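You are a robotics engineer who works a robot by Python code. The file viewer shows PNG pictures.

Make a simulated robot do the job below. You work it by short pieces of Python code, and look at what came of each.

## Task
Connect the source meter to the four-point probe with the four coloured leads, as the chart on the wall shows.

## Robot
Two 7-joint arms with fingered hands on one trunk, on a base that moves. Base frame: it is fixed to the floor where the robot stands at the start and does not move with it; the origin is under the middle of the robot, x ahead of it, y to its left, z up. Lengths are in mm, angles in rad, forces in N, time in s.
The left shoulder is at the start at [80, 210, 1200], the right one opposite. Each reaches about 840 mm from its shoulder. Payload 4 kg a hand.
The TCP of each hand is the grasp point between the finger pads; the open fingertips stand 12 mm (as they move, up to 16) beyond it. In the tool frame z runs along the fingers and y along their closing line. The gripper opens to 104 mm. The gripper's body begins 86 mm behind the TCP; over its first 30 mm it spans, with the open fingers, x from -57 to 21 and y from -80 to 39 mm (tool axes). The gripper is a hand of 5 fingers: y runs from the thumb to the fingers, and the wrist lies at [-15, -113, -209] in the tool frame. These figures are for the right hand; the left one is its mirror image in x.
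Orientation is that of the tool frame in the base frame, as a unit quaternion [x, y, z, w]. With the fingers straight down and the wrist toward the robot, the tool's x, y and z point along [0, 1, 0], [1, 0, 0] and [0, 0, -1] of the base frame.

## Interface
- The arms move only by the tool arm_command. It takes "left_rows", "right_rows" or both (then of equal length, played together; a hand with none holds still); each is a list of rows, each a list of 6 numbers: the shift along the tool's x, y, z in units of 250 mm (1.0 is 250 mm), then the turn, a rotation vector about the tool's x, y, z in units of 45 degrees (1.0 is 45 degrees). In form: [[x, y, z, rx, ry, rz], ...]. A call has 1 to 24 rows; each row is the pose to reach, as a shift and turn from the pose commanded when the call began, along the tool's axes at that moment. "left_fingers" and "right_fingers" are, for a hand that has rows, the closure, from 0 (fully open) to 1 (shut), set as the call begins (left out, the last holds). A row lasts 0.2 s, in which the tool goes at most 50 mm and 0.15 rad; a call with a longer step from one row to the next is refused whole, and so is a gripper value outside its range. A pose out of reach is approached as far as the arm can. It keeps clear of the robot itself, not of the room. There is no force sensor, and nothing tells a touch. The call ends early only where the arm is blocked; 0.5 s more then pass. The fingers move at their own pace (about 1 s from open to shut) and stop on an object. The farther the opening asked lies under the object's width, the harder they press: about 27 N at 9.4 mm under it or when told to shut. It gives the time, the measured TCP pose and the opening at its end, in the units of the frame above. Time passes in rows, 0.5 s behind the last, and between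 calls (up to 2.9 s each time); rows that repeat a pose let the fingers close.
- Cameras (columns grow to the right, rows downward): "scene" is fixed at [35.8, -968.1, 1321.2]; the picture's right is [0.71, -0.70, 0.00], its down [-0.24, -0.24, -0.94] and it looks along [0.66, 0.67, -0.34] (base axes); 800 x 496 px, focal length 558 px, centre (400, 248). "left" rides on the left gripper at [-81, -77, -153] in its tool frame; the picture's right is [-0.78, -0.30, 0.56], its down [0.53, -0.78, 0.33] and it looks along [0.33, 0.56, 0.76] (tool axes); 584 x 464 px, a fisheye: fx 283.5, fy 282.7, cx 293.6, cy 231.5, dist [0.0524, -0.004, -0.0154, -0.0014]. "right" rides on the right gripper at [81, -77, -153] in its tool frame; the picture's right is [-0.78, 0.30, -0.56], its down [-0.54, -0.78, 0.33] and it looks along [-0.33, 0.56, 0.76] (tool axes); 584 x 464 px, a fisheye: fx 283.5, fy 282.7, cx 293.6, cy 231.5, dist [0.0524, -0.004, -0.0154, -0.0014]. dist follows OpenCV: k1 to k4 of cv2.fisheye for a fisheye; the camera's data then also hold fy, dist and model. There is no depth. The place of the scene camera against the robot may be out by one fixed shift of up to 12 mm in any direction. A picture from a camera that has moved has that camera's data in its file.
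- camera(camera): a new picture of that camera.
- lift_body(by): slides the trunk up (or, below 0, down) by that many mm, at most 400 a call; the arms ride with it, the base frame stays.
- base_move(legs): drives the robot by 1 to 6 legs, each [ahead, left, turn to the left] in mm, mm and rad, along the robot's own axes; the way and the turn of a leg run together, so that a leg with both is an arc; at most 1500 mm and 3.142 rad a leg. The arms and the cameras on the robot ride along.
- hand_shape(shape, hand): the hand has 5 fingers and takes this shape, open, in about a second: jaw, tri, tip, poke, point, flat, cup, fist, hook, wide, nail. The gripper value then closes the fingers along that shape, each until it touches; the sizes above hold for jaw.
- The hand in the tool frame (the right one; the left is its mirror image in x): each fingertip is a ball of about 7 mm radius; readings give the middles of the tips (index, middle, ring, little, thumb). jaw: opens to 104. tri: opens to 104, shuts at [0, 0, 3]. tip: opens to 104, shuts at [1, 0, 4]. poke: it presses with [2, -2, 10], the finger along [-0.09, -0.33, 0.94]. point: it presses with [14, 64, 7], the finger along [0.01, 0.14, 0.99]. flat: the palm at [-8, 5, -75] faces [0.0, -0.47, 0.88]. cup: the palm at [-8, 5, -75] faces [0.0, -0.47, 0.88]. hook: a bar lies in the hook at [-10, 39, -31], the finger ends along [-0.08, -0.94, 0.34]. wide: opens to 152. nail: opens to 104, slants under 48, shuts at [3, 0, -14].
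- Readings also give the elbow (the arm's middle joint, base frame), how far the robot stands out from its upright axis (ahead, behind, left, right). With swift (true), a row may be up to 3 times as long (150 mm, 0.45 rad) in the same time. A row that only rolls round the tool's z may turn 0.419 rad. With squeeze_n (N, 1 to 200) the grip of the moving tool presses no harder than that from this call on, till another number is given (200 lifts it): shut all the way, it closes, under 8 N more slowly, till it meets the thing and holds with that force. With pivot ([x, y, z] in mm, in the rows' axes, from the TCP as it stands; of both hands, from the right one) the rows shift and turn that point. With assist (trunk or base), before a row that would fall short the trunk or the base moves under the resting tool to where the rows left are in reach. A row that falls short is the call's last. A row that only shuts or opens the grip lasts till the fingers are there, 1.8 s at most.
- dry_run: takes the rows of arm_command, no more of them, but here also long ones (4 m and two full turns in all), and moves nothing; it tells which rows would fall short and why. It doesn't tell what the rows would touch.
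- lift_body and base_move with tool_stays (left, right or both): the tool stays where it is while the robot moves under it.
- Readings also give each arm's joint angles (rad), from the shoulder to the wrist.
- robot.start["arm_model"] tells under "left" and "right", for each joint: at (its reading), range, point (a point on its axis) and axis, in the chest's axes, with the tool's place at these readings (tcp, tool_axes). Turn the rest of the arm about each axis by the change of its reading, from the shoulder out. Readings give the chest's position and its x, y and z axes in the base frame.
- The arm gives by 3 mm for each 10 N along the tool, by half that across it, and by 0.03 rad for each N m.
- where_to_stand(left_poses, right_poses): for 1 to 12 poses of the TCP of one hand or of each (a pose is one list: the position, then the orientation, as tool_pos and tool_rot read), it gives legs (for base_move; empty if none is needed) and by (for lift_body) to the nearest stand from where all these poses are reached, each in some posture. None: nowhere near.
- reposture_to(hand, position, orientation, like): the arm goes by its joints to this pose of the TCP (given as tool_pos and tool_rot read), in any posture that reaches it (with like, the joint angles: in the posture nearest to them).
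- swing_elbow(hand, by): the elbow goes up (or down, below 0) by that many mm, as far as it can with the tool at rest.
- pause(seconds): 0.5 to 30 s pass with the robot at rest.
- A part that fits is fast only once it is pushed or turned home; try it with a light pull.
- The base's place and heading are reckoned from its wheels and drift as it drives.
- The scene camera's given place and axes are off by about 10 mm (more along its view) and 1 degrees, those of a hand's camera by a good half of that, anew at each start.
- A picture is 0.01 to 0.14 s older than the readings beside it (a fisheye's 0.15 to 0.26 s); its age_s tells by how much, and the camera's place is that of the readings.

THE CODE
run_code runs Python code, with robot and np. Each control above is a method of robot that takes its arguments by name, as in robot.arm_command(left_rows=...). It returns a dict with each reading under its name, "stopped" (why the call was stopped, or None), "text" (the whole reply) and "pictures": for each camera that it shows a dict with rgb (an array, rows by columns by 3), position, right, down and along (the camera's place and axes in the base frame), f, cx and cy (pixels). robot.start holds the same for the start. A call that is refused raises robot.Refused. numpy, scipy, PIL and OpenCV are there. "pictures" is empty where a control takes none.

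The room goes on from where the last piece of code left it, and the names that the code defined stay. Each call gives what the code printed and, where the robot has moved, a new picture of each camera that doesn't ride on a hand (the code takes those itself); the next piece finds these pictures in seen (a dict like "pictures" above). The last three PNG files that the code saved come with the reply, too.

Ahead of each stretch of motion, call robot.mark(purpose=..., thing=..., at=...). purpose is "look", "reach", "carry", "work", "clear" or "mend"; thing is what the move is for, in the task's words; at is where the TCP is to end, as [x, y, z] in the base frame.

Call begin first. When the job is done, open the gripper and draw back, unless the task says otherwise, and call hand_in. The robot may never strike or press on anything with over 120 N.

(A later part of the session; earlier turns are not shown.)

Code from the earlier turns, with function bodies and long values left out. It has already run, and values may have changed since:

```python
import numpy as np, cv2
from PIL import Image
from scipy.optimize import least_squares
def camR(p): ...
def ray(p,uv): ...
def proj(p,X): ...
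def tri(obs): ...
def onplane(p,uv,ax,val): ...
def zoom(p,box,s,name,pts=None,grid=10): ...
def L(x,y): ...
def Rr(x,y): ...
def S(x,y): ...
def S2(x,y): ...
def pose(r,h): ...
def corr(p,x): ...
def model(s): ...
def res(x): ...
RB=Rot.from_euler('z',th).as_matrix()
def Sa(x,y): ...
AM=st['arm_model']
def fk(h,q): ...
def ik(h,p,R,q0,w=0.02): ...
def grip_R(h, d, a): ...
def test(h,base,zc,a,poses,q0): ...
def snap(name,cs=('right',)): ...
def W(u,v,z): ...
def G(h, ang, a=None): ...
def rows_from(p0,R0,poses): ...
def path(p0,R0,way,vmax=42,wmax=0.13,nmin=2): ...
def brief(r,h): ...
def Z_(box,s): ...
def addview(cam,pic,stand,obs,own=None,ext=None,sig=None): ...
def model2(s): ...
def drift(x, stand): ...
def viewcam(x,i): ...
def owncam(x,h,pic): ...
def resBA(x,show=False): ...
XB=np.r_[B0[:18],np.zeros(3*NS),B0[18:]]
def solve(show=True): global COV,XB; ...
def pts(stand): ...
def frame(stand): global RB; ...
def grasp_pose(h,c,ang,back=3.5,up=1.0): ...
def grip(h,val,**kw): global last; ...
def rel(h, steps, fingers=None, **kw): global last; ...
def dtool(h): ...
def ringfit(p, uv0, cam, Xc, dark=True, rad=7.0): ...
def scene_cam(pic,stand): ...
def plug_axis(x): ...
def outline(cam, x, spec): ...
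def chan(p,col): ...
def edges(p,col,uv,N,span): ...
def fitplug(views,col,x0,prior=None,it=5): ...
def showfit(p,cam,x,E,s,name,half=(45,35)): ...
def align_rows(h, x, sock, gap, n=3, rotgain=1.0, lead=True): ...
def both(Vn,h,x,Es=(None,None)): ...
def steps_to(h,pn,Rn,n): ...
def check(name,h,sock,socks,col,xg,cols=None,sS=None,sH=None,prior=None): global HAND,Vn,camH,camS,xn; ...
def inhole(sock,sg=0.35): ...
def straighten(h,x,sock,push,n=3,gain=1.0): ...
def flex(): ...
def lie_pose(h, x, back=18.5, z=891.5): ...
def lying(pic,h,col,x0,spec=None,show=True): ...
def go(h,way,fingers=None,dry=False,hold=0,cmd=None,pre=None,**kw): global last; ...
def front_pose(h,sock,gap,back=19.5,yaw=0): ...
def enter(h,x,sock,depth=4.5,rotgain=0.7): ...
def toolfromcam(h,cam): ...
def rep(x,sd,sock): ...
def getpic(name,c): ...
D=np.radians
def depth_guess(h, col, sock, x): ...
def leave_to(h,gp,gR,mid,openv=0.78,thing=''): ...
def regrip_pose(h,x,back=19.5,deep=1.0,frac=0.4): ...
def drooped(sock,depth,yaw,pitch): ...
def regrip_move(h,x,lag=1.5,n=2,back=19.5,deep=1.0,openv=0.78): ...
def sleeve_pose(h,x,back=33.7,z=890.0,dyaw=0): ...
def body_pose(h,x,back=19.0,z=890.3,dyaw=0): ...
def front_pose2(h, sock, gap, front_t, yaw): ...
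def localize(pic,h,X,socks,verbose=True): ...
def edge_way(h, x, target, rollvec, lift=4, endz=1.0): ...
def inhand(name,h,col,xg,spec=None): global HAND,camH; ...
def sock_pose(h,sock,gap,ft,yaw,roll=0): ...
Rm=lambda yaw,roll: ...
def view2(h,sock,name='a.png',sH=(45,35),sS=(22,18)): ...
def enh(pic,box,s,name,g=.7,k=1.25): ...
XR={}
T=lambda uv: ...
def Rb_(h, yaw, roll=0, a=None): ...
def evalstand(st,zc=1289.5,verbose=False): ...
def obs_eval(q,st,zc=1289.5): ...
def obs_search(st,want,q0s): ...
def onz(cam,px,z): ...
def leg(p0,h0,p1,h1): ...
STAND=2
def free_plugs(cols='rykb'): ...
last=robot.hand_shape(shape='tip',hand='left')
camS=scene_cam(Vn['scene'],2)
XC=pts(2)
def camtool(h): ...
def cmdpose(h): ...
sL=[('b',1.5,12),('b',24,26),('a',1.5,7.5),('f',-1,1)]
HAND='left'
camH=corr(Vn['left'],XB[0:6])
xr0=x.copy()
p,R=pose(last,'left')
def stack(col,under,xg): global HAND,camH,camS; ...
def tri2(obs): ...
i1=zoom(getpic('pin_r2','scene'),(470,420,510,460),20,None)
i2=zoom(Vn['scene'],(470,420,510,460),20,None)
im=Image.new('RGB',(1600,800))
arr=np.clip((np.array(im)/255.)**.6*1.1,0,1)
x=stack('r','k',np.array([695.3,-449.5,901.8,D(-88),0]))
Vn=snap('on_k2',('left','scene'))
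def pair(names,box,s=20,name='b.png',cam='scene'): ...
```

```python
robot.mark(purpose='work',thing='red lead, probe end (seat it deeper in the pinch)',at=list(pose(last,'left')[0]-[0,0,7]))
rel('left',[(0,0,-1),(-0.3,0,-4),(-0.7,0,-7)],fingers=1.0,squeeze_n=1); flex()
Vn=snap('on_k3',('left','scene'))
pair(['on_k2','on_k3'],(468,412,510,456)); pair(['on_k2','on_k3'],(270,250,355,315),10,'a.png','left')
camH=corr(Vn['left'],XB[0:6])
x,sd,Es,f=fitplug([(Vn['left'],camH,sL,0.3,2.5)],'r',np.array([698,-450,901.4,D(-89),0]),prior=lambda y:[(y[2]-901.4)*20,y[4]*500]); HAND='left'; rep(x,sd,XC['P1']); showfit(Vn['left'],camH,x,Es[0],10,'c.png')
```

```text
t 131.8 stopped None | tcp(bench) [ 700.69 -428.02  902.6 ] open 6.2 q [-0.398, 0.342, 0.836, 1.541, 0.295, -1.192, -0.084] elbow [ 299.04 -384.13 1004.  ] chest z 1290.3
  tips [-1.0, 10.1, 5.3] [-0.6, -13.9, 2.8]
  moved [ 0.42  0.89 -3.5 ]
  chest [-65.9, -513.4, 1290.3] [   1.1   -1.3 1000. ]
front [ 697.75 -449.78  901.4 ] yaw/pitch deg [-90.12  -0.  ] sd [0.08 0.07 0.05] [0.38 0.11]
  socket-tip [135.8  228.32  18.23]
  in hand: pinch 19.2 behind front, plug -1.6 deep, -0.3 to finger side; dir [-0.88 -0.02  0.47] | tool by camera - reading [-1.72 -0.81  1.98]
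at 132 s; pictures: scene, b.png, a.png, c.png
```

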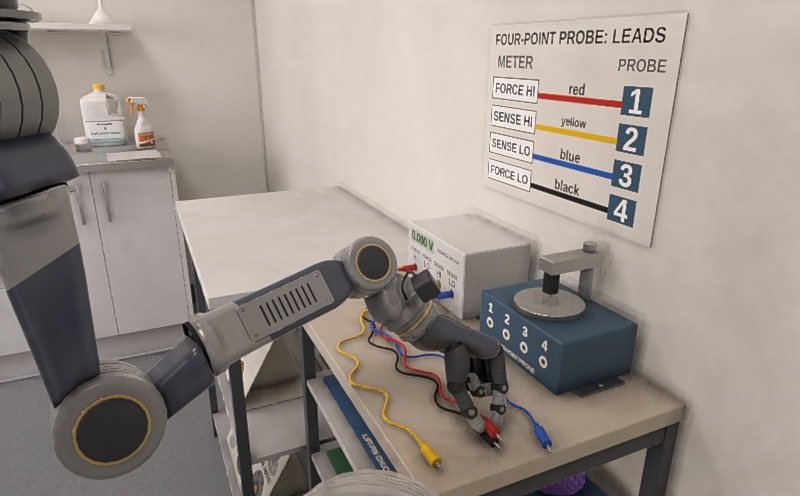

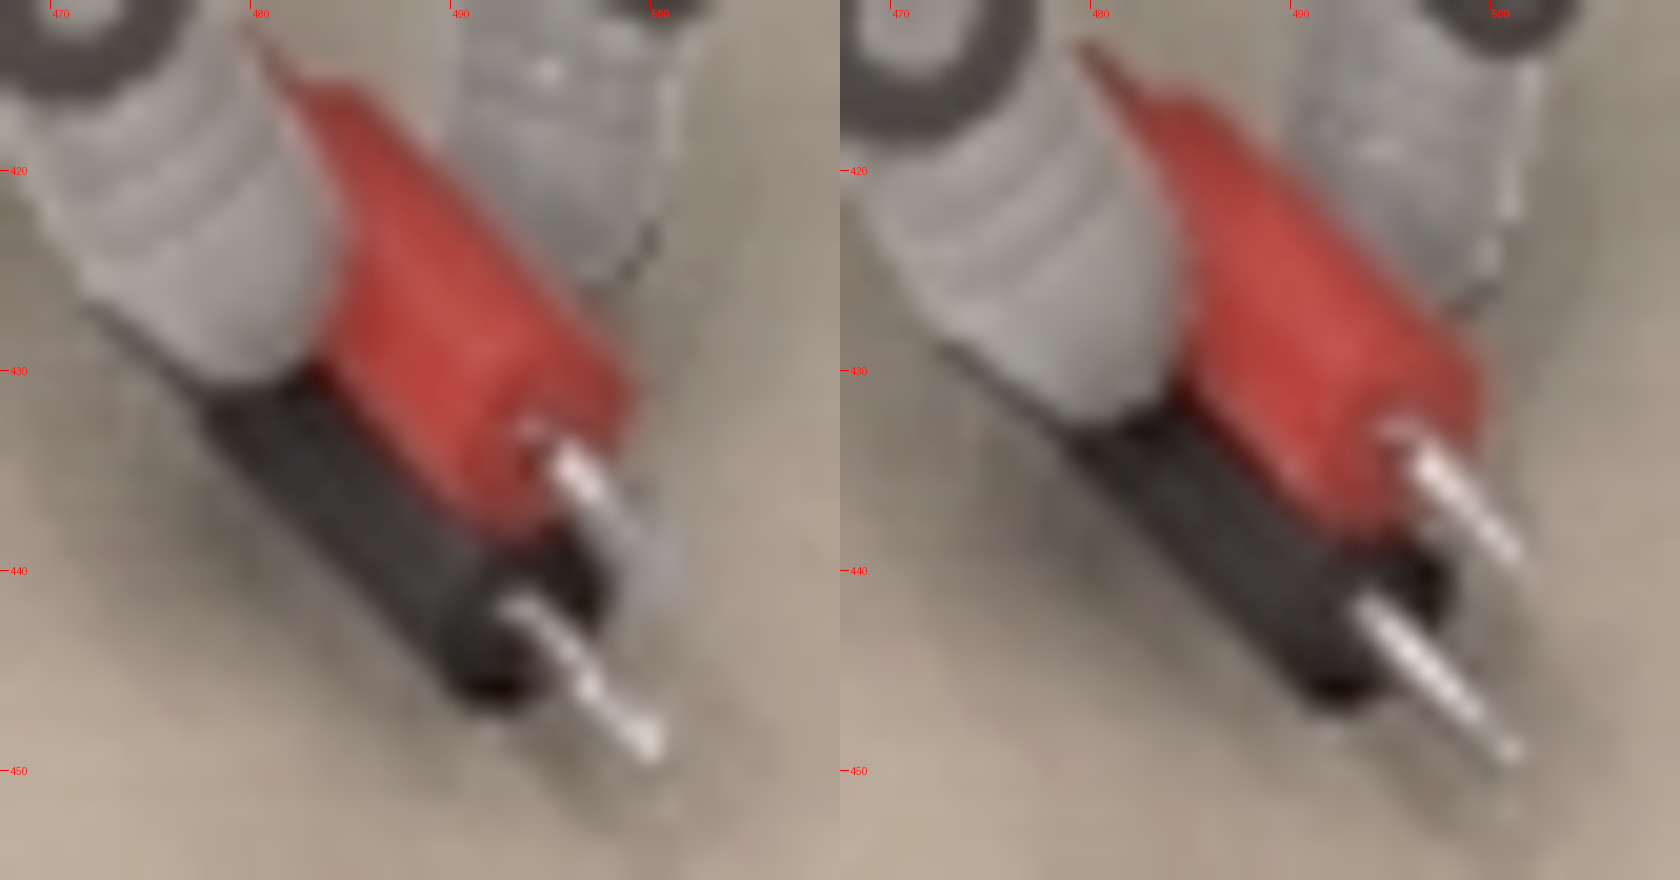

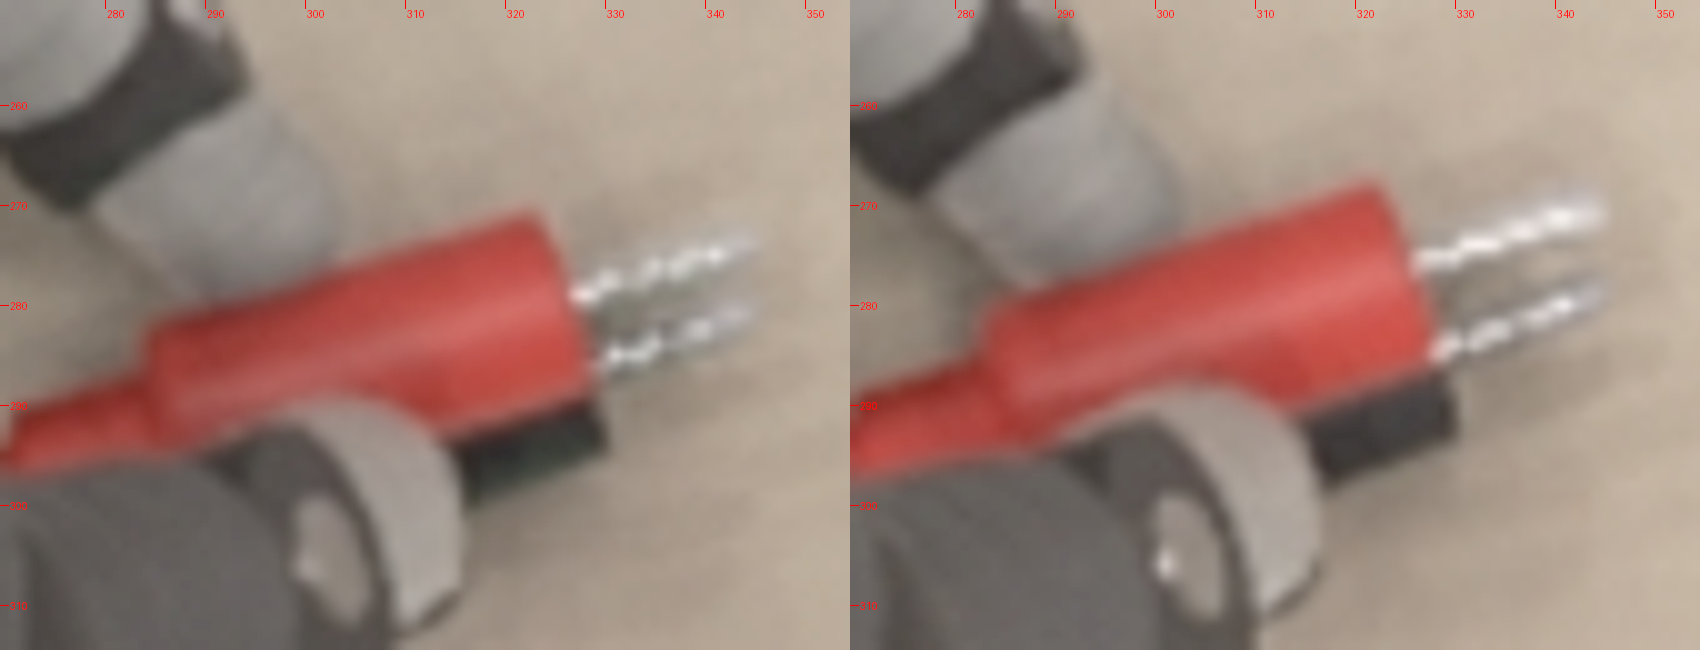

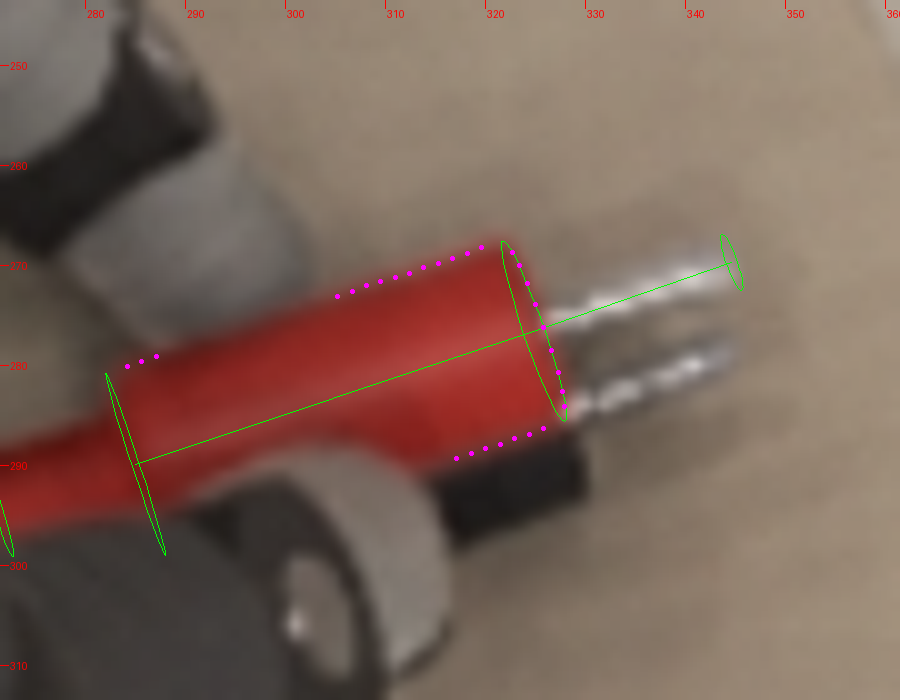

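```python
rel('left',[(0,0,0),(-0.3,0,-1)],fingers=0.865,squeeze_n=8); flex()
Vn=snap('on_k4',('left','scene'))
pair(['on_k3','on_k4'],(468,412,510,456)); pair(['on_k3','on_k4'],(270,250,355,315),10,'a.png','left'); print(camtool('left')[0]@RB)
```

```text
t 133.3 stopped None | tcp(bench) [ 698.98 -427.99  898.3 ] open 15.0 q [-0.4, 0.337, 0.836, 1.536, 0.297, -1.185, -0.084] elbow [ 296.59 -384.68 1002.4 ] chest z 1290.2
  tips [-1.1, 14.2, 3.9] [0.6, -15.3, 2.9]
  moved [-1.71  0.03 -4.3 ]
  chest [-65.4, -513.5, 1290.2] [   1.6   -1.4 1000. ]
[ 700.07 -429.07  901.61]
at 133 s; pictures: scene, b.png, a.png
```

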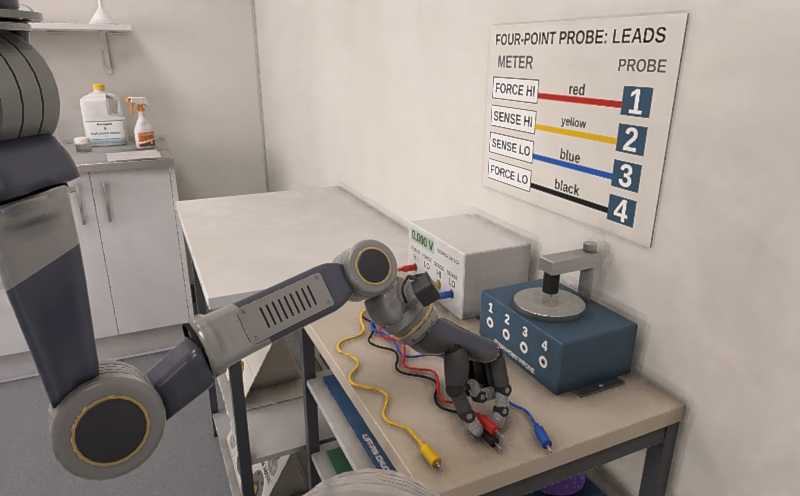

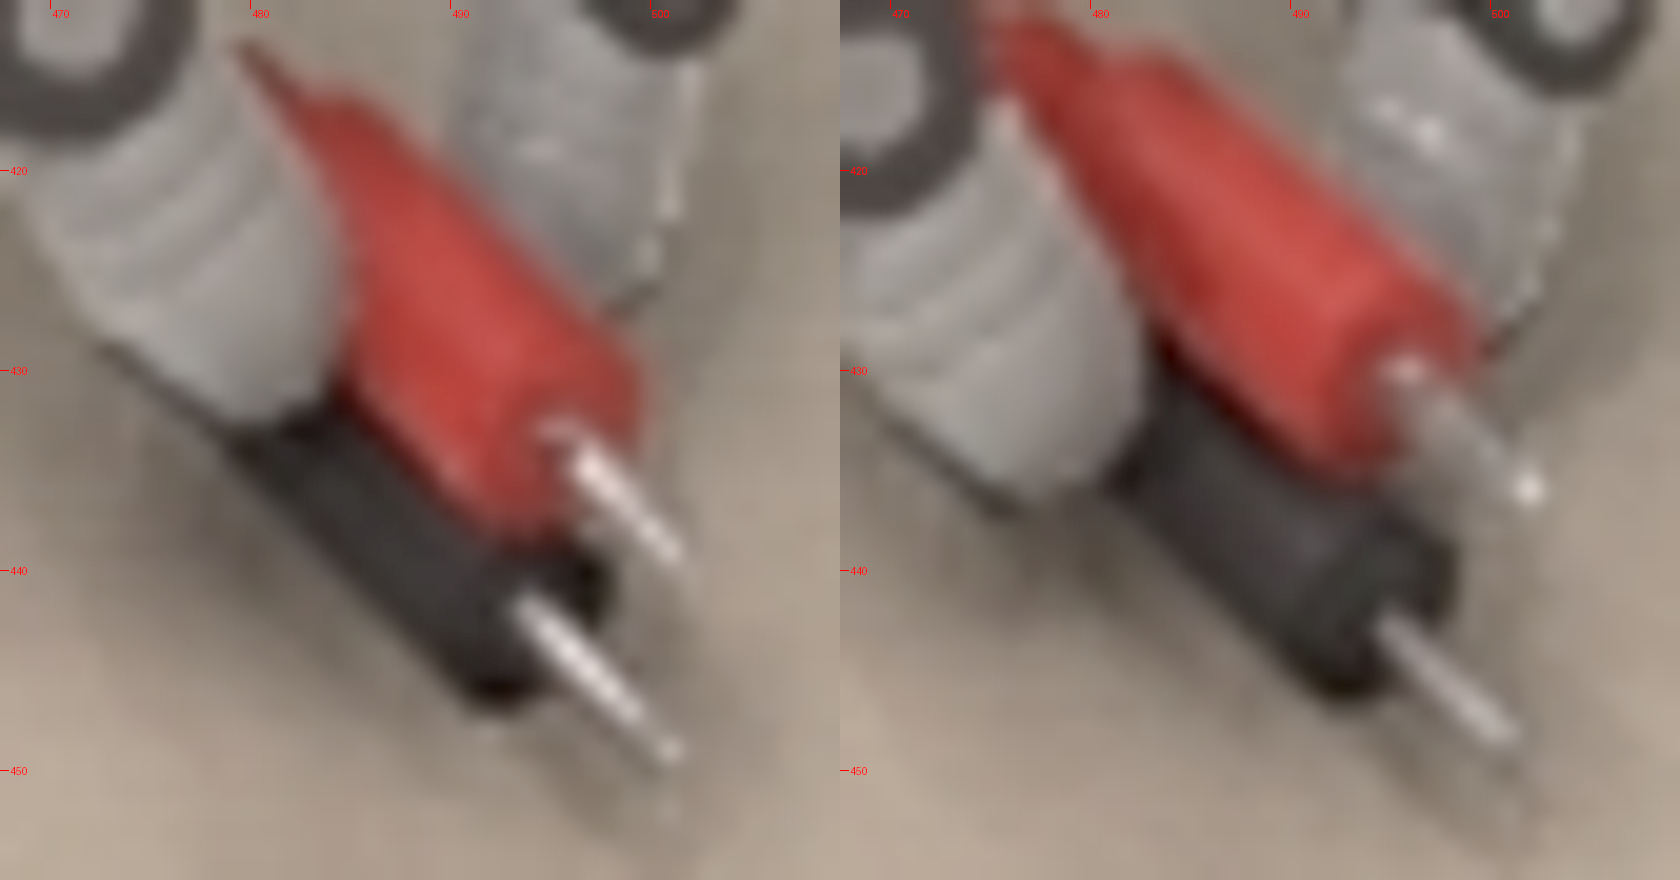

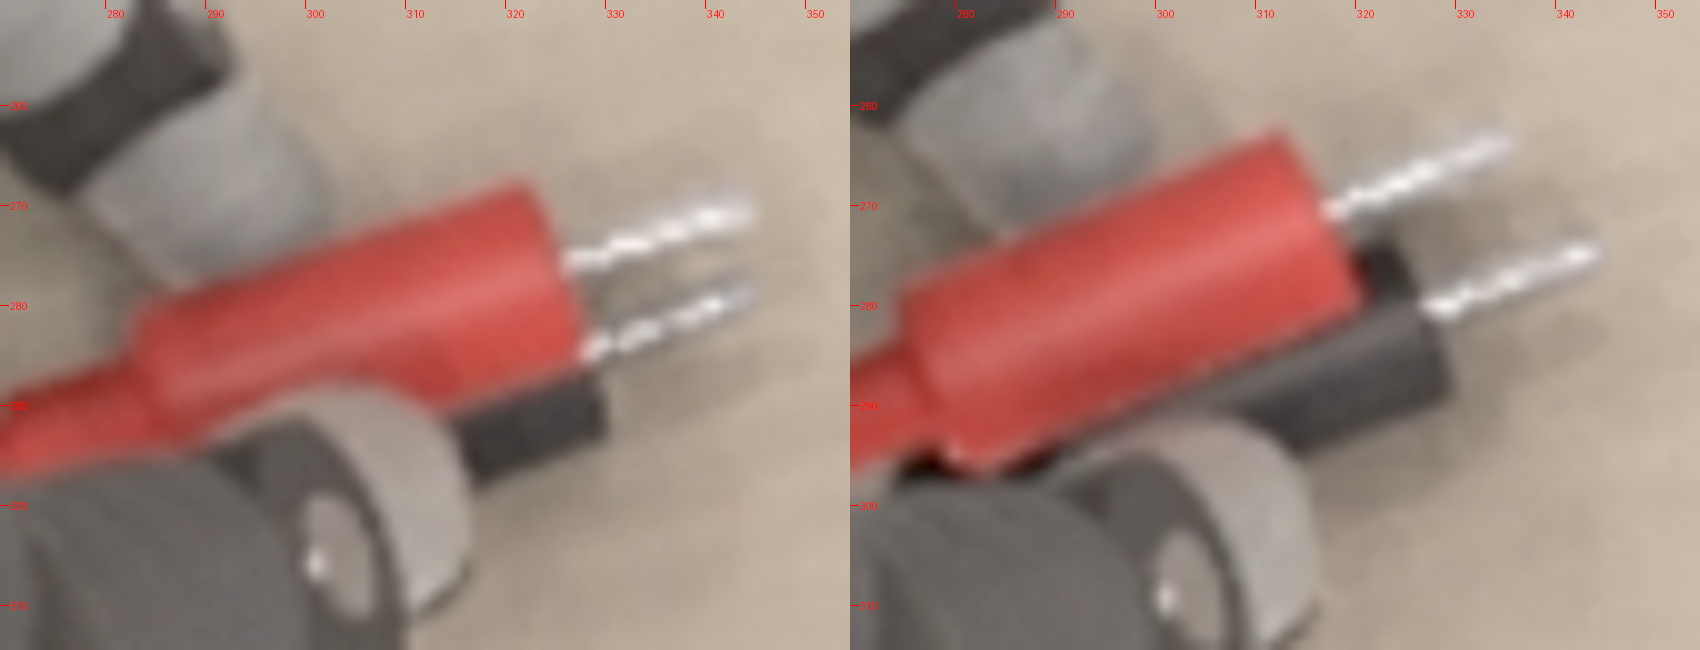

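```python
rel('left',[(0.5,4.5,0,0,0,D(1.5))])
grip('left',1.0,squeeze_n=8); flex()
Vn=snap('on_k5',('left','scene'))
pair(['on_k4','on_k5'],(468,412,510,456)); pair(['on_k4','on_k5'],(270,250,355,315),10,'a.png','left'); print(camtool('left')[0]@RB)
camH=corr(Vn['left'],XB[0:6])
x,sd,Es,f=fitplug([(Vn['left'],camH,sL,0.3,2.5)],'r',np.array([699.5,-445.5,901.4,D(-88),0]),prior=lambda y:[(y[2]-901.4)*20,y[4]*500]); HAND='left'; rep(x,sd,XC['P1']); showfit(Vn['left'],camH,x,Es[0],10,'c.png')
```

```text
t 133.8 stopped None | tcp(bench) [ 697.67 -424.32  897.7 ] open 15.0 q [-0.407, 0.328, 0.841, 1.545, 0.284, -1.173, -0.056] elbow [ 294.18 -387.46 1001.5 ] chest z 1290.2
  tips [-1.1, 14.2, 3.9] [0.6, -15.3, 2.9]
  moved [-1.31  3.67 -0.6 ]
t 135.0 stopped None | tcp(bench) [ 697.8  -424.38  897.7 ] open 9.5 q [-0.407, 0.328, 0.841, 1.545, 0.284, -1.173, -0.058] elbow [ 294.18 -387.46 1001.5 ] chest z 1290.2
  tips [-1.2, 11.7, 3.7] [0.1, -10.1, 3.0]
  chest [-65.3, -513.5, 1290.2] [   1.6   -1.4 1000. ]
[ 699.84 -425.64  900.56]
front [ 702.39 -445.15  901.4 ] yaw/pitch deg [-88.62  -0.  ] sd [0.08 0.08 0.05] [0.39 0.11]
  socket-tip [130.8  223.69  18.23]
  in hand: pinch 17.8 behind front, plug 2.4 deep, 2.9 to finger side; dir [-0.88 -0.02  0.47] | tool by camera - reading [ 2.04 -1.26  2.86]
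at 135 s; pictures: scene, b.png, a.png, c.png
```

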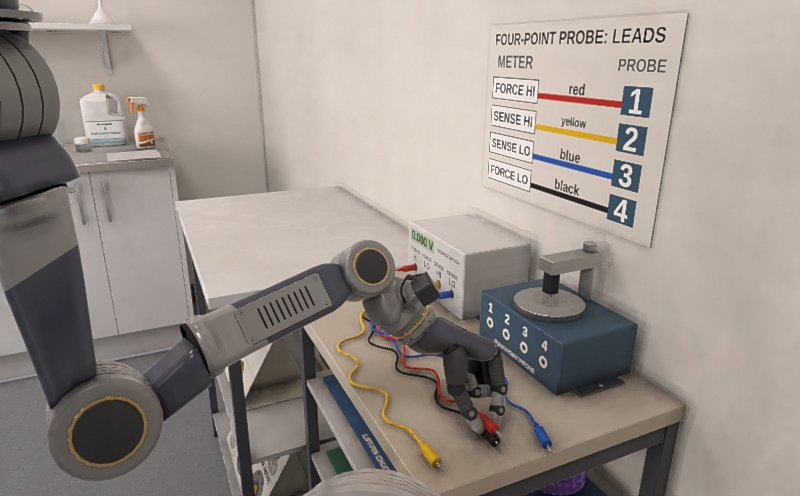

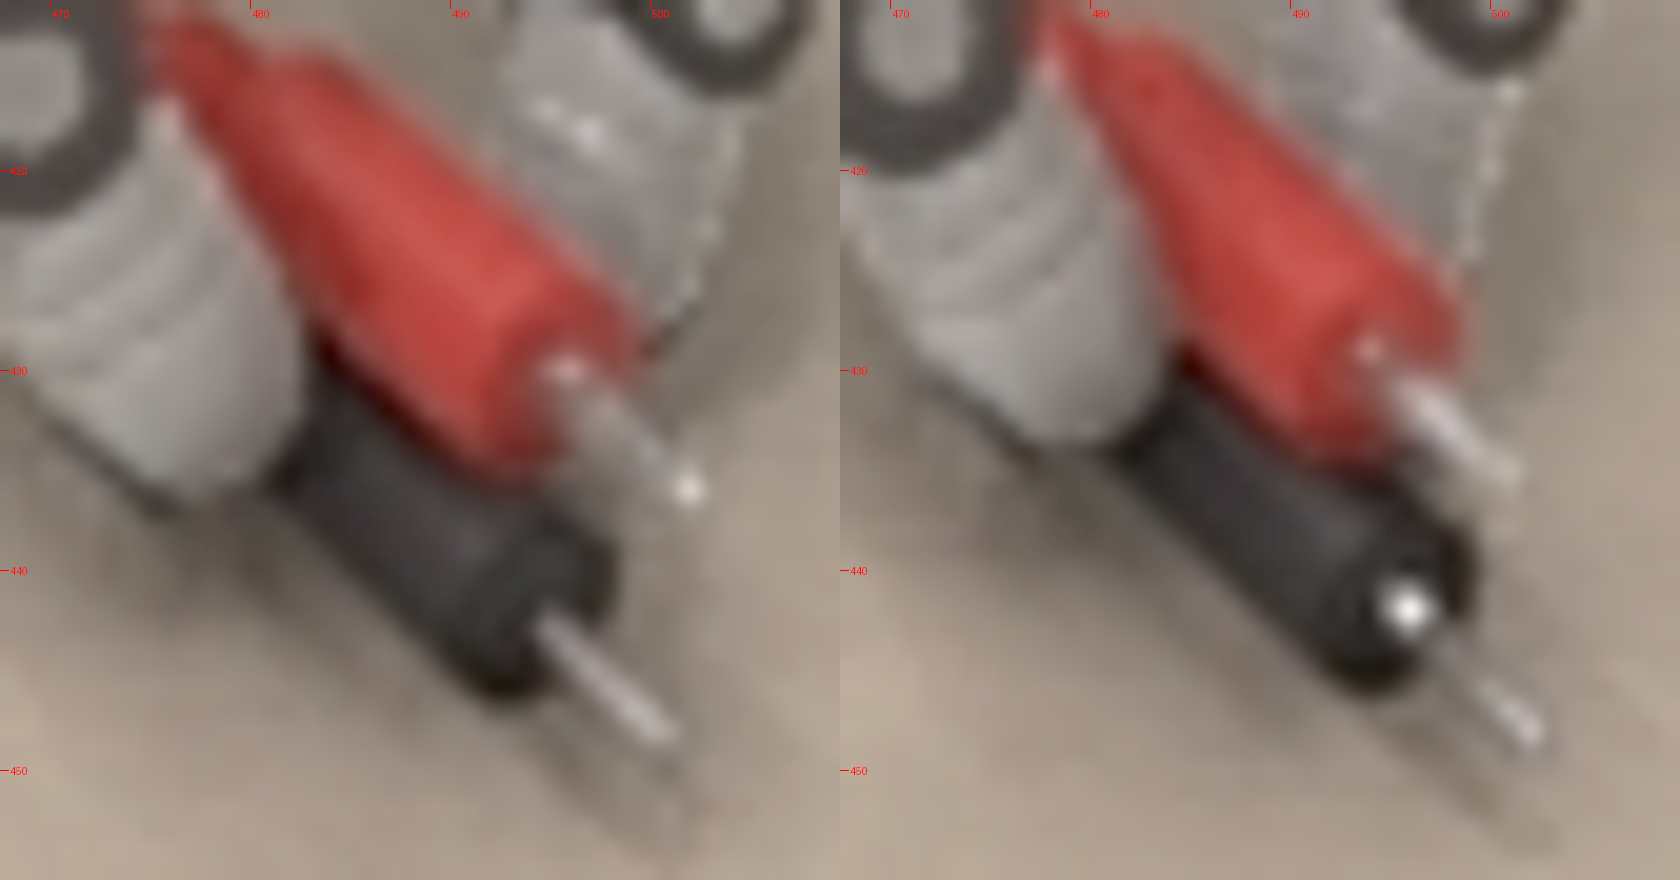

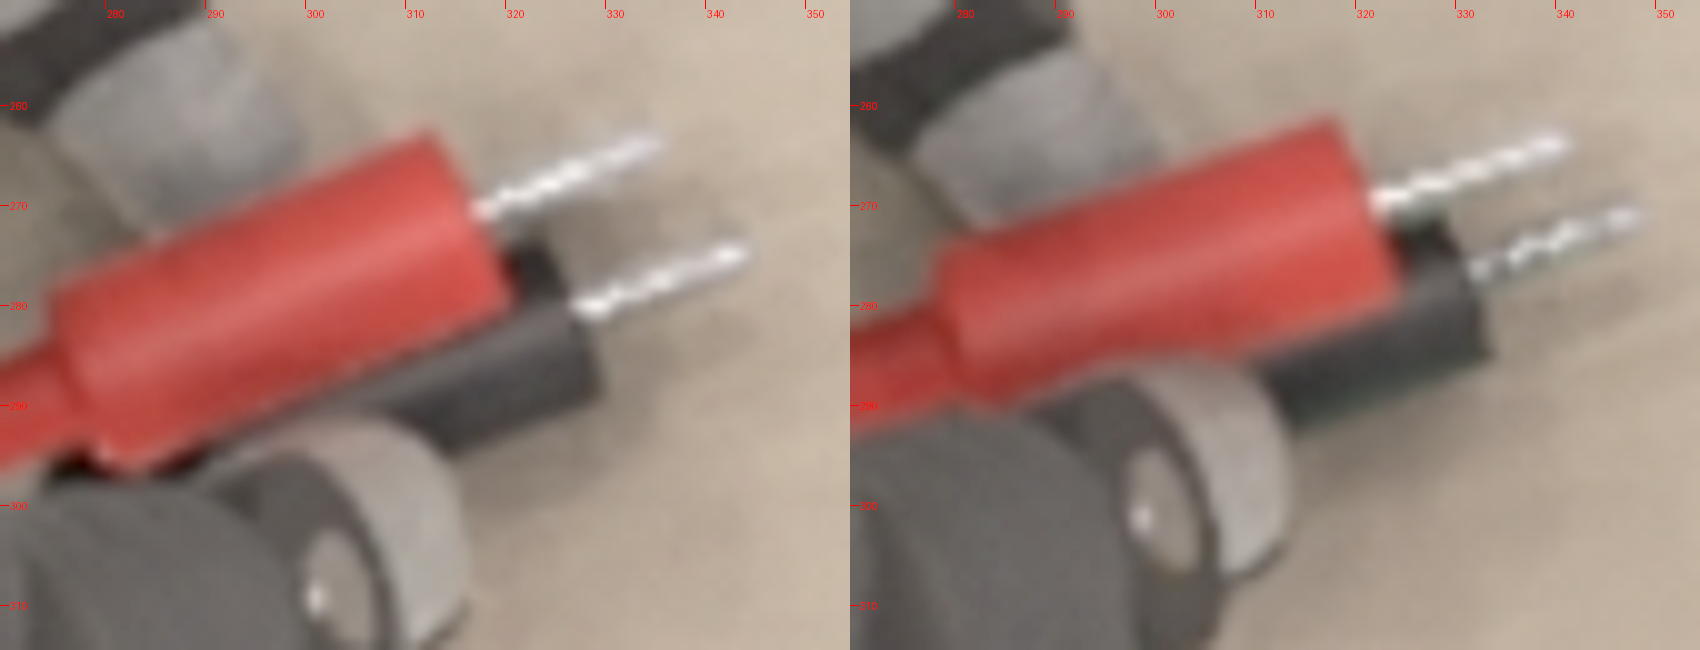

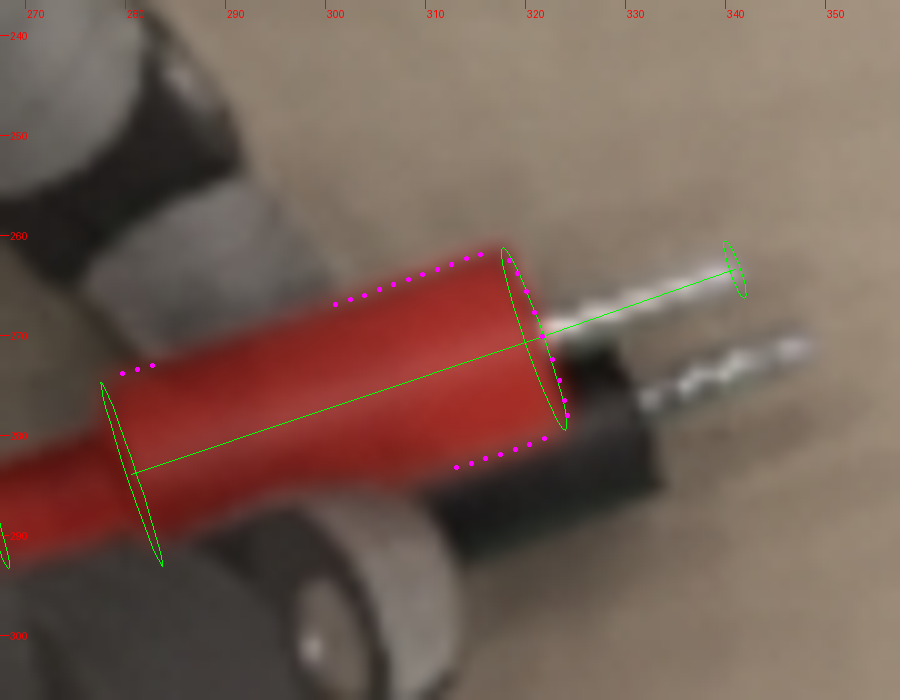

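```python
p,R=toolfromcam('left',camH); c,d=plug_axis(x); ft=R.T@(c-p); dt=R.T@d; print(ft,dt)
ft=ft+np.array([0,-0.4,-0.8])
tp,tR=sock_pose('left','P1',12,ft,D(1),D(3)); print(tp@RB,tR.T@RB[:,2])
GL=lambda yaw,roll=0: RB@Rb_('left',D(yaw),D(roll))
p,R=pose(last,'left')
way=[(p+RB@[3,4,24],GL(-85)),(W(730,-355,948),GL(-52,1)),(W(768,-272,948),GL(-14,3)),(tp+RB@[-3,-5,14],GL(-1,3)),(tp,tR)]
go('left',way,dry=True,vmax=32,wmax=.125)
robot.mark(purpose='carry',thing='red lead to probe socket 1',at=list(tp))
go('left',way,vmax=32,wmax=.125,cmd=cmdpose('left')); flex()
Vn=snap('pre_r2',('left','scene'))
Image.fromarray(Vn['left']['rgb']).resize((1168,928),Image.BICUBIC).save('b.png')
view2('left','P1')
```

```text
[-17.72   1.63   8.43] [-0.88 -0.02  0.47]
[ 788.32 -236.94  917.96] [-0.47  0.05 -0.88]
15 every row is in reach
left fingertips at the last pose, as now bent (base frame): [[670.0, -477.0, 916.0], [632.0, -482.0, 961.0], [613.0, -480.0, 960.0], [600.0, -477.0, 960.0], [661.0, -498.0, 915.0]]
t 138.7 stopped None | tcp(bench) [ 789.81 -234.18  917.2 ] open 9.0 q [-0.335, 0.731, 0.93, 1.134, -1.229, -1.077, 1.67] elbow [ 391.31 -439.59 1058.5 ] chest z 1288.5
  tips [-0.8, 11.5, 3.4] [-1.0, -11.2, 2.5]
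  rows 15 err [ 1.49  2.76 -0.76] [0.12 0.04 0.11]
  chest [-63.8, -513.8, 1288.5] [   2.1   -1.6 1000. ]
at 139 s; pictures: scene, b.png, a.png
```

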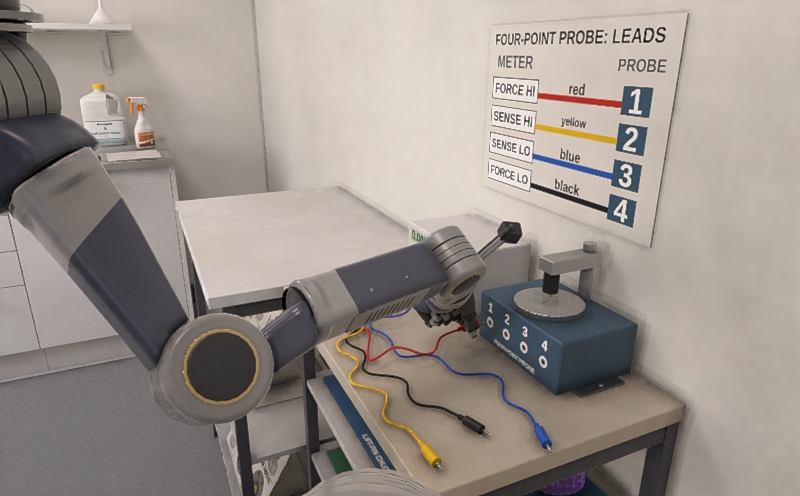

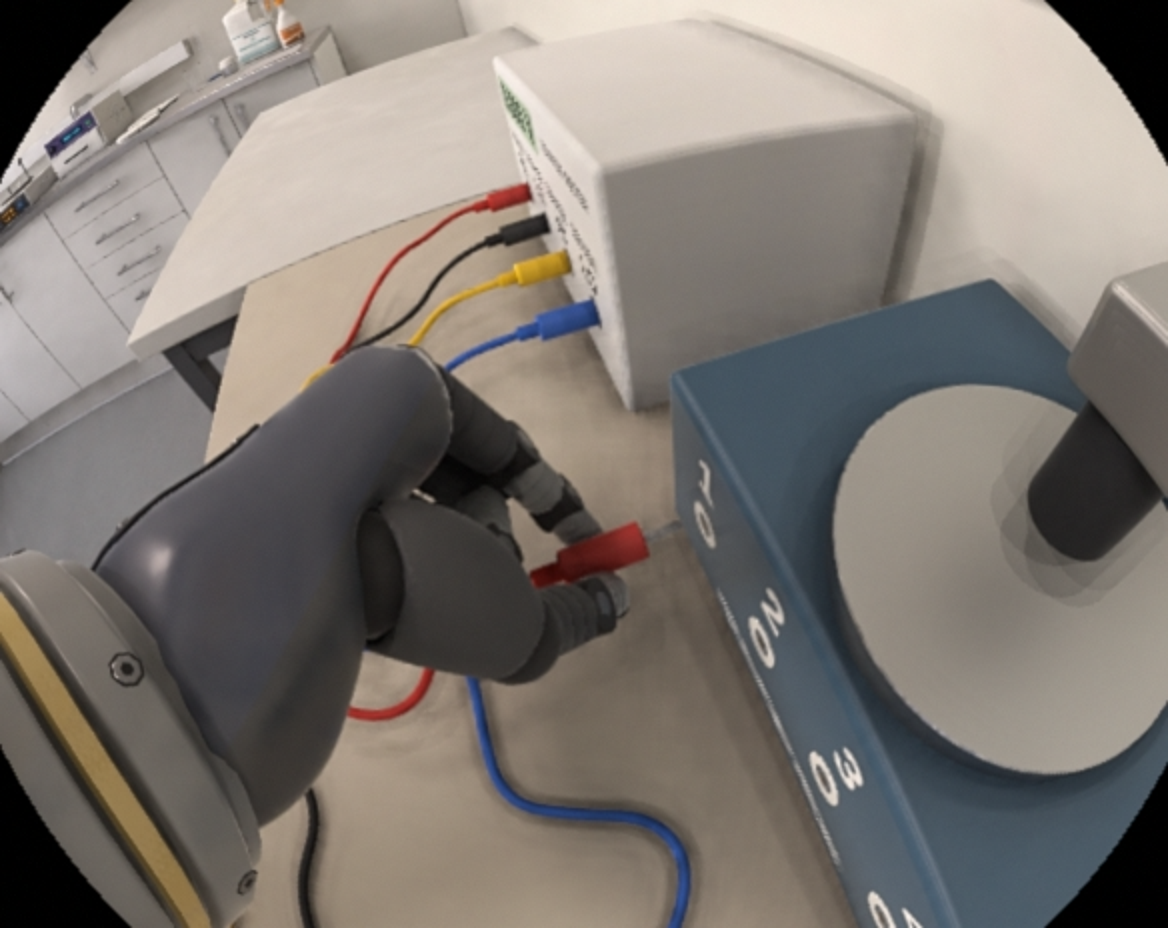

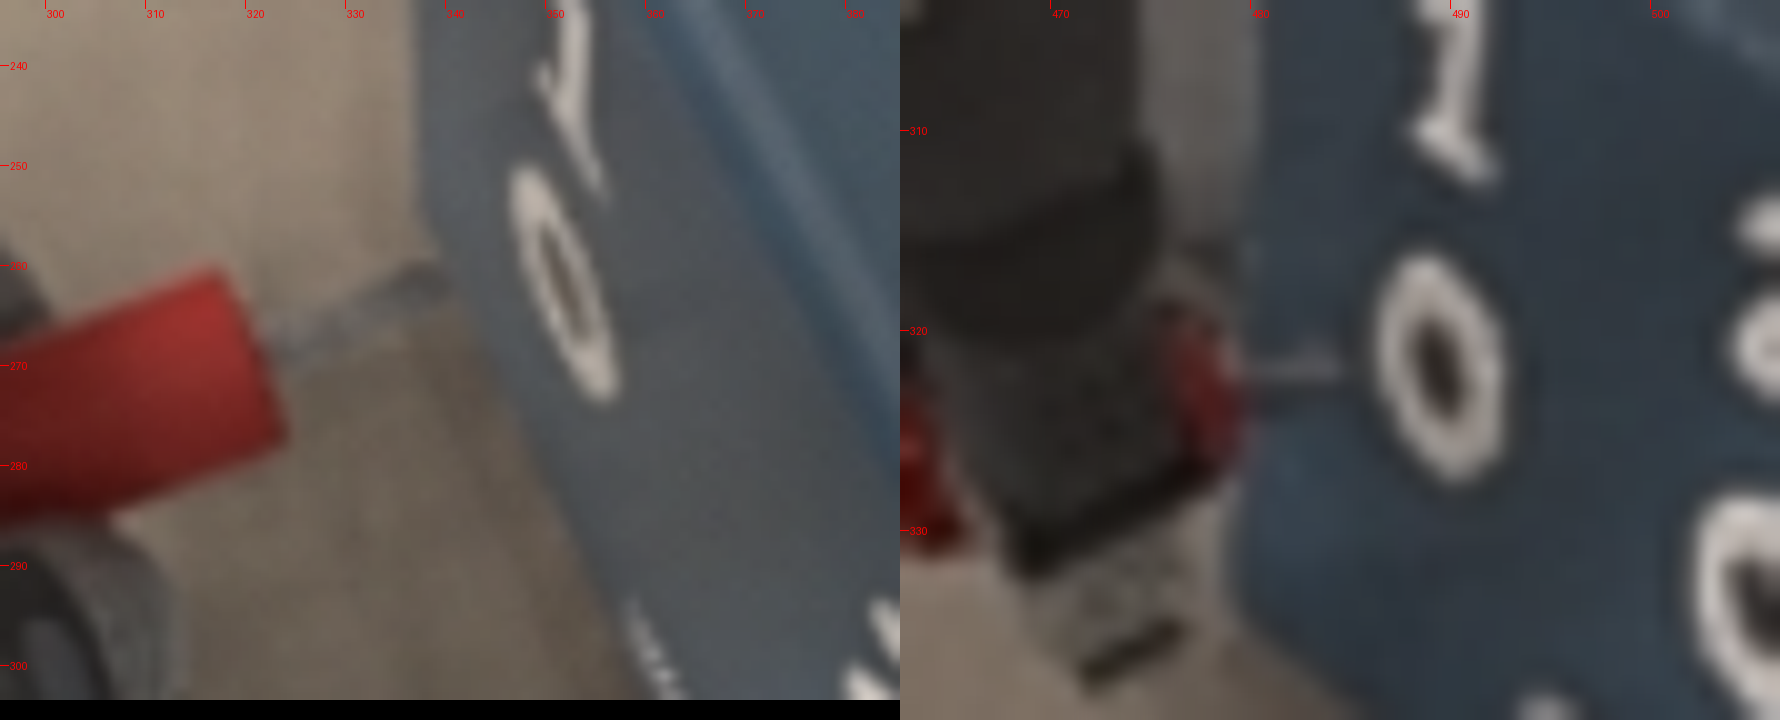

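```python
o=np.array(last['robot x, y, heading']); th=np.arctan2(RB[1,0],RB[0,0]); cp=np.array(last['chest position'])@RB
ca=np.array(last['chest axes']); print(cp,ca)
st=(cp[0],cp[1],np.degrees(o[2]-th)); print(st)
SB={k:XC[k]@RB for k in ('P1','P2','P3','P4')}
Vn['right']=getpic('stand2','right')
qR=np.array(last['right_joint angles'])
p,R,cam,P=obs_eval(qR,st,cp[2]); print(p,pose(last,'right')[0]@RB)
res=obs_search(st,np.array([742,-605,950.]),[np.array([-0.36,0.8,-0.23,0.55,-0.26,-1.15,1.48]),qR])
for c,q in res:
    p,R,cam,P=obs_eval(q,st); print('%.1f'%c,q.round(2),'cam',cam['position'].round(),'tcp',p.round(),'axes',R.T.round(2).tolist(),'uv',proj(cam,np.array([SB['P1'],SB['P4']])).round(),'wrist',P[5].round(),'elbow',P[3].round())
qo=res[0][1]; p,R,cam,P=obs_eval(qo,st); op,oR=RB@p,RB@R
p0,R0=pose(last,'right'); print((p0@RB),(R0.T@RB).round(2))
go('right',[(op,oR)],dry=True)
```

```text
[ 112.97 -505.27 1288.5 ] [[ 0.83 -0.55 -0.  ]
 [ 0.55  0.83  0.  ]
 [ 0.   -0.    1.  ]]
(112.97273455387314, -505.2702655484688, -13.778991382800506)
[ 481.12 -936.65 1016.33] [ 479.84 -942.13 1013.1 ]
0.3 [-0.36  0.79 -0.19  0.55 -0.23 -1.22  1.54] cam [ 726. -621.  956.] tcp [ 674. -676.  782.] axes [[0.93, 0.37, 0.07], [0.37, -0.89, -0.27], [-0.03, 0.28, -0.96]] uv [[237. 255.]
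 [168. 265.]] wrist [ 625. -640. 1013.] elbow [ 337. -706. 1065.]
1.3 [-0.08  0.81 -0.9   0.66  0.21 -1.19  1.66] cam [ 716. -635.  960.] tcp [ 676. -696.  785.] axes [[0.9, 0.42, 0.11], [0.43, -0.87, -0.24], [-0.0, 0.26, -0.97]] uv [[232. 252.]
 [149. 261.]] wrist [ 614. -658. 1012.] elbow [ 344. -774. 1076.]
[ 479.84 -942.13 1013.1 ] [[ 0.86 -0.21  0.47]
 [-0.24 -0.97  0.  ]
 [ 0.46 -0.12 -0.88]]
11 every row is in reach
right fingertips at the last pose, as now bent (base frame): [[408.0, -881.0, 774.0], [396.0, -873.0, 829.0], [378.0, -873.0, 836.0], [367.0, -874.0, 842.0], [406.0, -844.0, 785.0]]
at 139 s; pictures: scene
```

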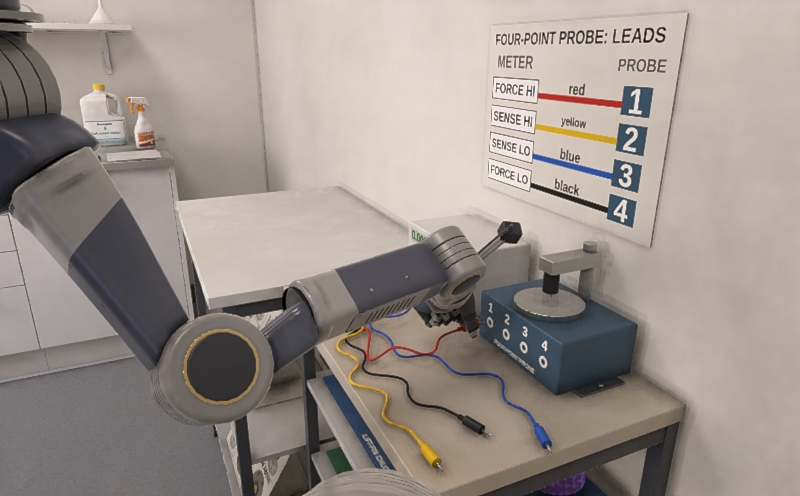

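```python
hb=np.array([[0,20,11],[0,-20,11],[-58,45,-25],[24,65,-30],[24,-68,-60],[-58,-50,-110],[0,65,-60]])
def obs_search(st,want,q0s,zc):
    rg=np.array(AM['right']['range']); best=[]; T=np.array([SB['P1']-[25,0,0],SB['P4']])
    for q0 in q0s:
        def r(q):
            p,R,cam,P=obs_eval(q,st,zc); dd=(T-cam['position']); dd/=np.linalg.norm(dd,axis=1)[:,None]; dc=dd@camR(cam)
            ang=np.degrees(np.arccos(dc[:,2])); ax=np.degrees(np.arctan2(dc[:,0],dc[:,2])); ay=np.degrees(np.arctan2(dc[:,1],dc[:,2]))
            hand=p+hb@R.T
            occ=np.minimum(ax+10,ay+20)  # >0: toward the hand's part of the picture
            return np.r_[(cam['position']-want)/[25,60,15],np.clip(ang-42,0,None)/2,np.clip(np.abs(ay)-37,0,None)/2,np.clip(occ,0,None)/2,
                         np.clip(hand[:,1]+540,0,None)/3,np.clip(hand[:,0]-900,0,None)/3,np.clip(0.5-q[3],0,None)*40,np.clip(np.abs(q[5])-1.7,0,None)*20,0.25*(q-qR)]
        f=least_squares(r,np.clip(q0,rg[:,0]+.16,rg[:,1]-.16),bounds=(rg[:,0]+.15,rg[:,1]-.15),max_nfev=60); best.append((f.cost,f.x))
    best.sort(key=lambda t:t[0]); return best
rng=np.random.default_rng(0)
q0s=[np.r_[-0.2,0.8,rng.uniform(-1,1),0.6,rng.uniform(-2.5,2.5),rng.uniform(-1.5,1.5),rng.uniform(-2.8,2.8)] for i in range(24)]
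res=obs_search(st,np.array([742,-620,950.]),q0s,cp[2]); lastc=-1
for c,q in res[:16]:
    if abs(c-lastc)<0.02: continue
    lastc=c; p,R,cam,P=obs_eval(q,st,cp[2]); print('%.2f'%c,q.round(2),'cam',cam['position'].round(),'tcp',p.round(),'axes',R.T.round(2).tolist(),'uv',proj(cam,np.array([SB['P1'],SB['P4']])).round().tolist(),'wrist',P[5].round(),'elbow',P[3].round())
```

```text
1.33 [-0.2   0.77 -0.26  0.5   0.97 -0.92  1.65] cam [ 736. -707.  953.] tcp [ 728. -554.  842.] axes [[0.91, -0.4, 0.11], [0.03, -0.2, -0.98], [0.42, 0.89, -0.17]] uv [[162.0, 402.0], [145.0, 384.0]] wrist [ 624. -711.  987.] elbow [ 334. -740. 1061.]
1.48 [-0.14  0.74 -0.33  0.5   1.14 -0.92  1.3 ] cam [ 727. -705.  955.] tcp [ 711. -554.  841.] axes [[0.93, -0.23, 0.27], [0.23, -0.19, -0.95], [0.28, 0.95, -0.12]] uv [[120.0, 359.0], [107.0, 335.0]] wrist [ 613. -729.  970.] elbow [ 325. -752. 1055.]
1.53 [-0.16  0.89 -0.44  0.5   2.25 -0.53  2.35] cam [ 729. -704.  951.] tcp [ 865. -601. 1032.] axes [[0.21, -0.33, -0.92], [0.05, 0.94, -0.33], [0.98, 0.02, 0.21]] uv [[396.0, 60.0], [370.0, 65.0]] wrist [ 652. -708. 1039.] elbow [ 359. -752. 1086.]
1.57 [-0.23  0.83 -0.13  0.5   2.18 -0.72  2.03] cam [ 736. -710.  949.] tcp [ 848. -601. 1055.] axes [[0.42, -0.35, -0.84], [0.09, 0.94, -0.34], [0.9, 0.06, 0.42]] uv [[393.0, 56.0], [369.0, 55.0]] wrist [ 642. -715. 1018.] elbow [ 346. -731. 1072.]
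1.60 [-0.18  0.9  -0.39  0.5   2.01 -0.48  2.62] cam [ 723. -700.  953.] tcp [ 871. -602. 1019.] axes [[0.09, -0.33, -0.94], [0.04, 0.94, -0.33], [1.0, -0.01, 0.1]] uv [[400.0, 63.0], [373.0, 71.0]] wrist [ 657. -703. 1049.] elbow [ 362. -747. 1089.]
1.63 [-0.16  0.89 -0.43  0.5  -0.94  0.52 -0.74] cam [ 728. -703.  950.] tcp [ 866. -601. 1029.] axes [[0.18, -0.33, -0.93], [0.05, 0.94, -0.33], [0.98, 0.02, 0.19]] uv [[396.0, 60.0], [370.0, 66.0]] wrist [ 653. -707. 1041.] elbow [ 359. -751. 1086.]
1.73 [-0.15  0.92 -0.53  0.5  -1.1   0.42 -0.43] cam [ 720. -699.  953.] tcp [ 872. -602. 1011.] axes [[0.04, -0.34, -0.94], [0.04, 0.94, -0.34], [1.0, -0.02, 0.05]] uv [[404.0, 66.0], [378.0, 75.0]] wrist [ 659. -700. 1053.] elbow [ 366. -755. 1095.]
1.84 [ 0.03  0.99 -1.27  0.57  0.3   0.49 -1.4 ] cam [ 726. -706.  950.] tcp [ 854. -602. 1044.] axes [[0.3, -0.36, -0.88], [0.1, 0.93, -0.35], [0.95, 0.02, 0.32]] uv [[400.0, 60.0], [374.0, 62.0]] wrist [ 640. -707. 1030.] elbow [ 372. -809. 1119.]
1.90 [-0.03  0.98 -1.32  0.5  -2.51 -0.44  1.18] cam [ 731. -722.  950.] tcp [ 861. -611. 1030.] axes [[0.35, -0.62, -0.7], [0.27, 0.78, -0.56], [0.9, 0.01, 0.44]] uv [[464.0, 123.0], [441.0, 118.0]] wrist [ 638. -692. 1013.] elbow [ 376. -796. 1119.]
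1.99 [-0.37  0.68  0.24  0.5   0.9  -0.64  1.09] cam [ 712. -699.  957.] tcp [ 753. -555.  840.] axes [[0.78, -0.39, 0.48], [0.39, -0.29, -0.87], [0.48, 0.87, -0.07]] uv [[165.0, 397.0], [153.0, 369.0]] wrist [ 595. -700.  946.] elbow [ 311. -699. 1045.]
2.79 [-0.49  0.72  0.8   0.49  0.65 -0.79  0.65] cam [ 700. -695.  960.] tcp [ 733. -556.  836.] axes [[0.76, -0.22, 0.61], [0.55, -0.28, -0.79], [0.34, 0.94, -0.09]] uv [[124.0, 357.0], [119.0, 324.0]] wrist [ 588. -717.  935.] elbow [ 316. -666. 1054.]
2.87 [-0.46  1.34  2.41  0.5   2.71  0.8  -0.83] cam [ 715. -701.  956.] tcp [ 869. -602. 1002.] axes [[-0.04, -0.32, -0.95], [-0.02, 0.95, -0.32], [1.0, 0.0, -0.04]] uv [[395.0, 74.0], [369.0, 86.0]] wrist [ 663. -705. 1061.] elbow [ 424. -648. 1236.]
at 139 s; pictures: none, as the robot has not moved
```

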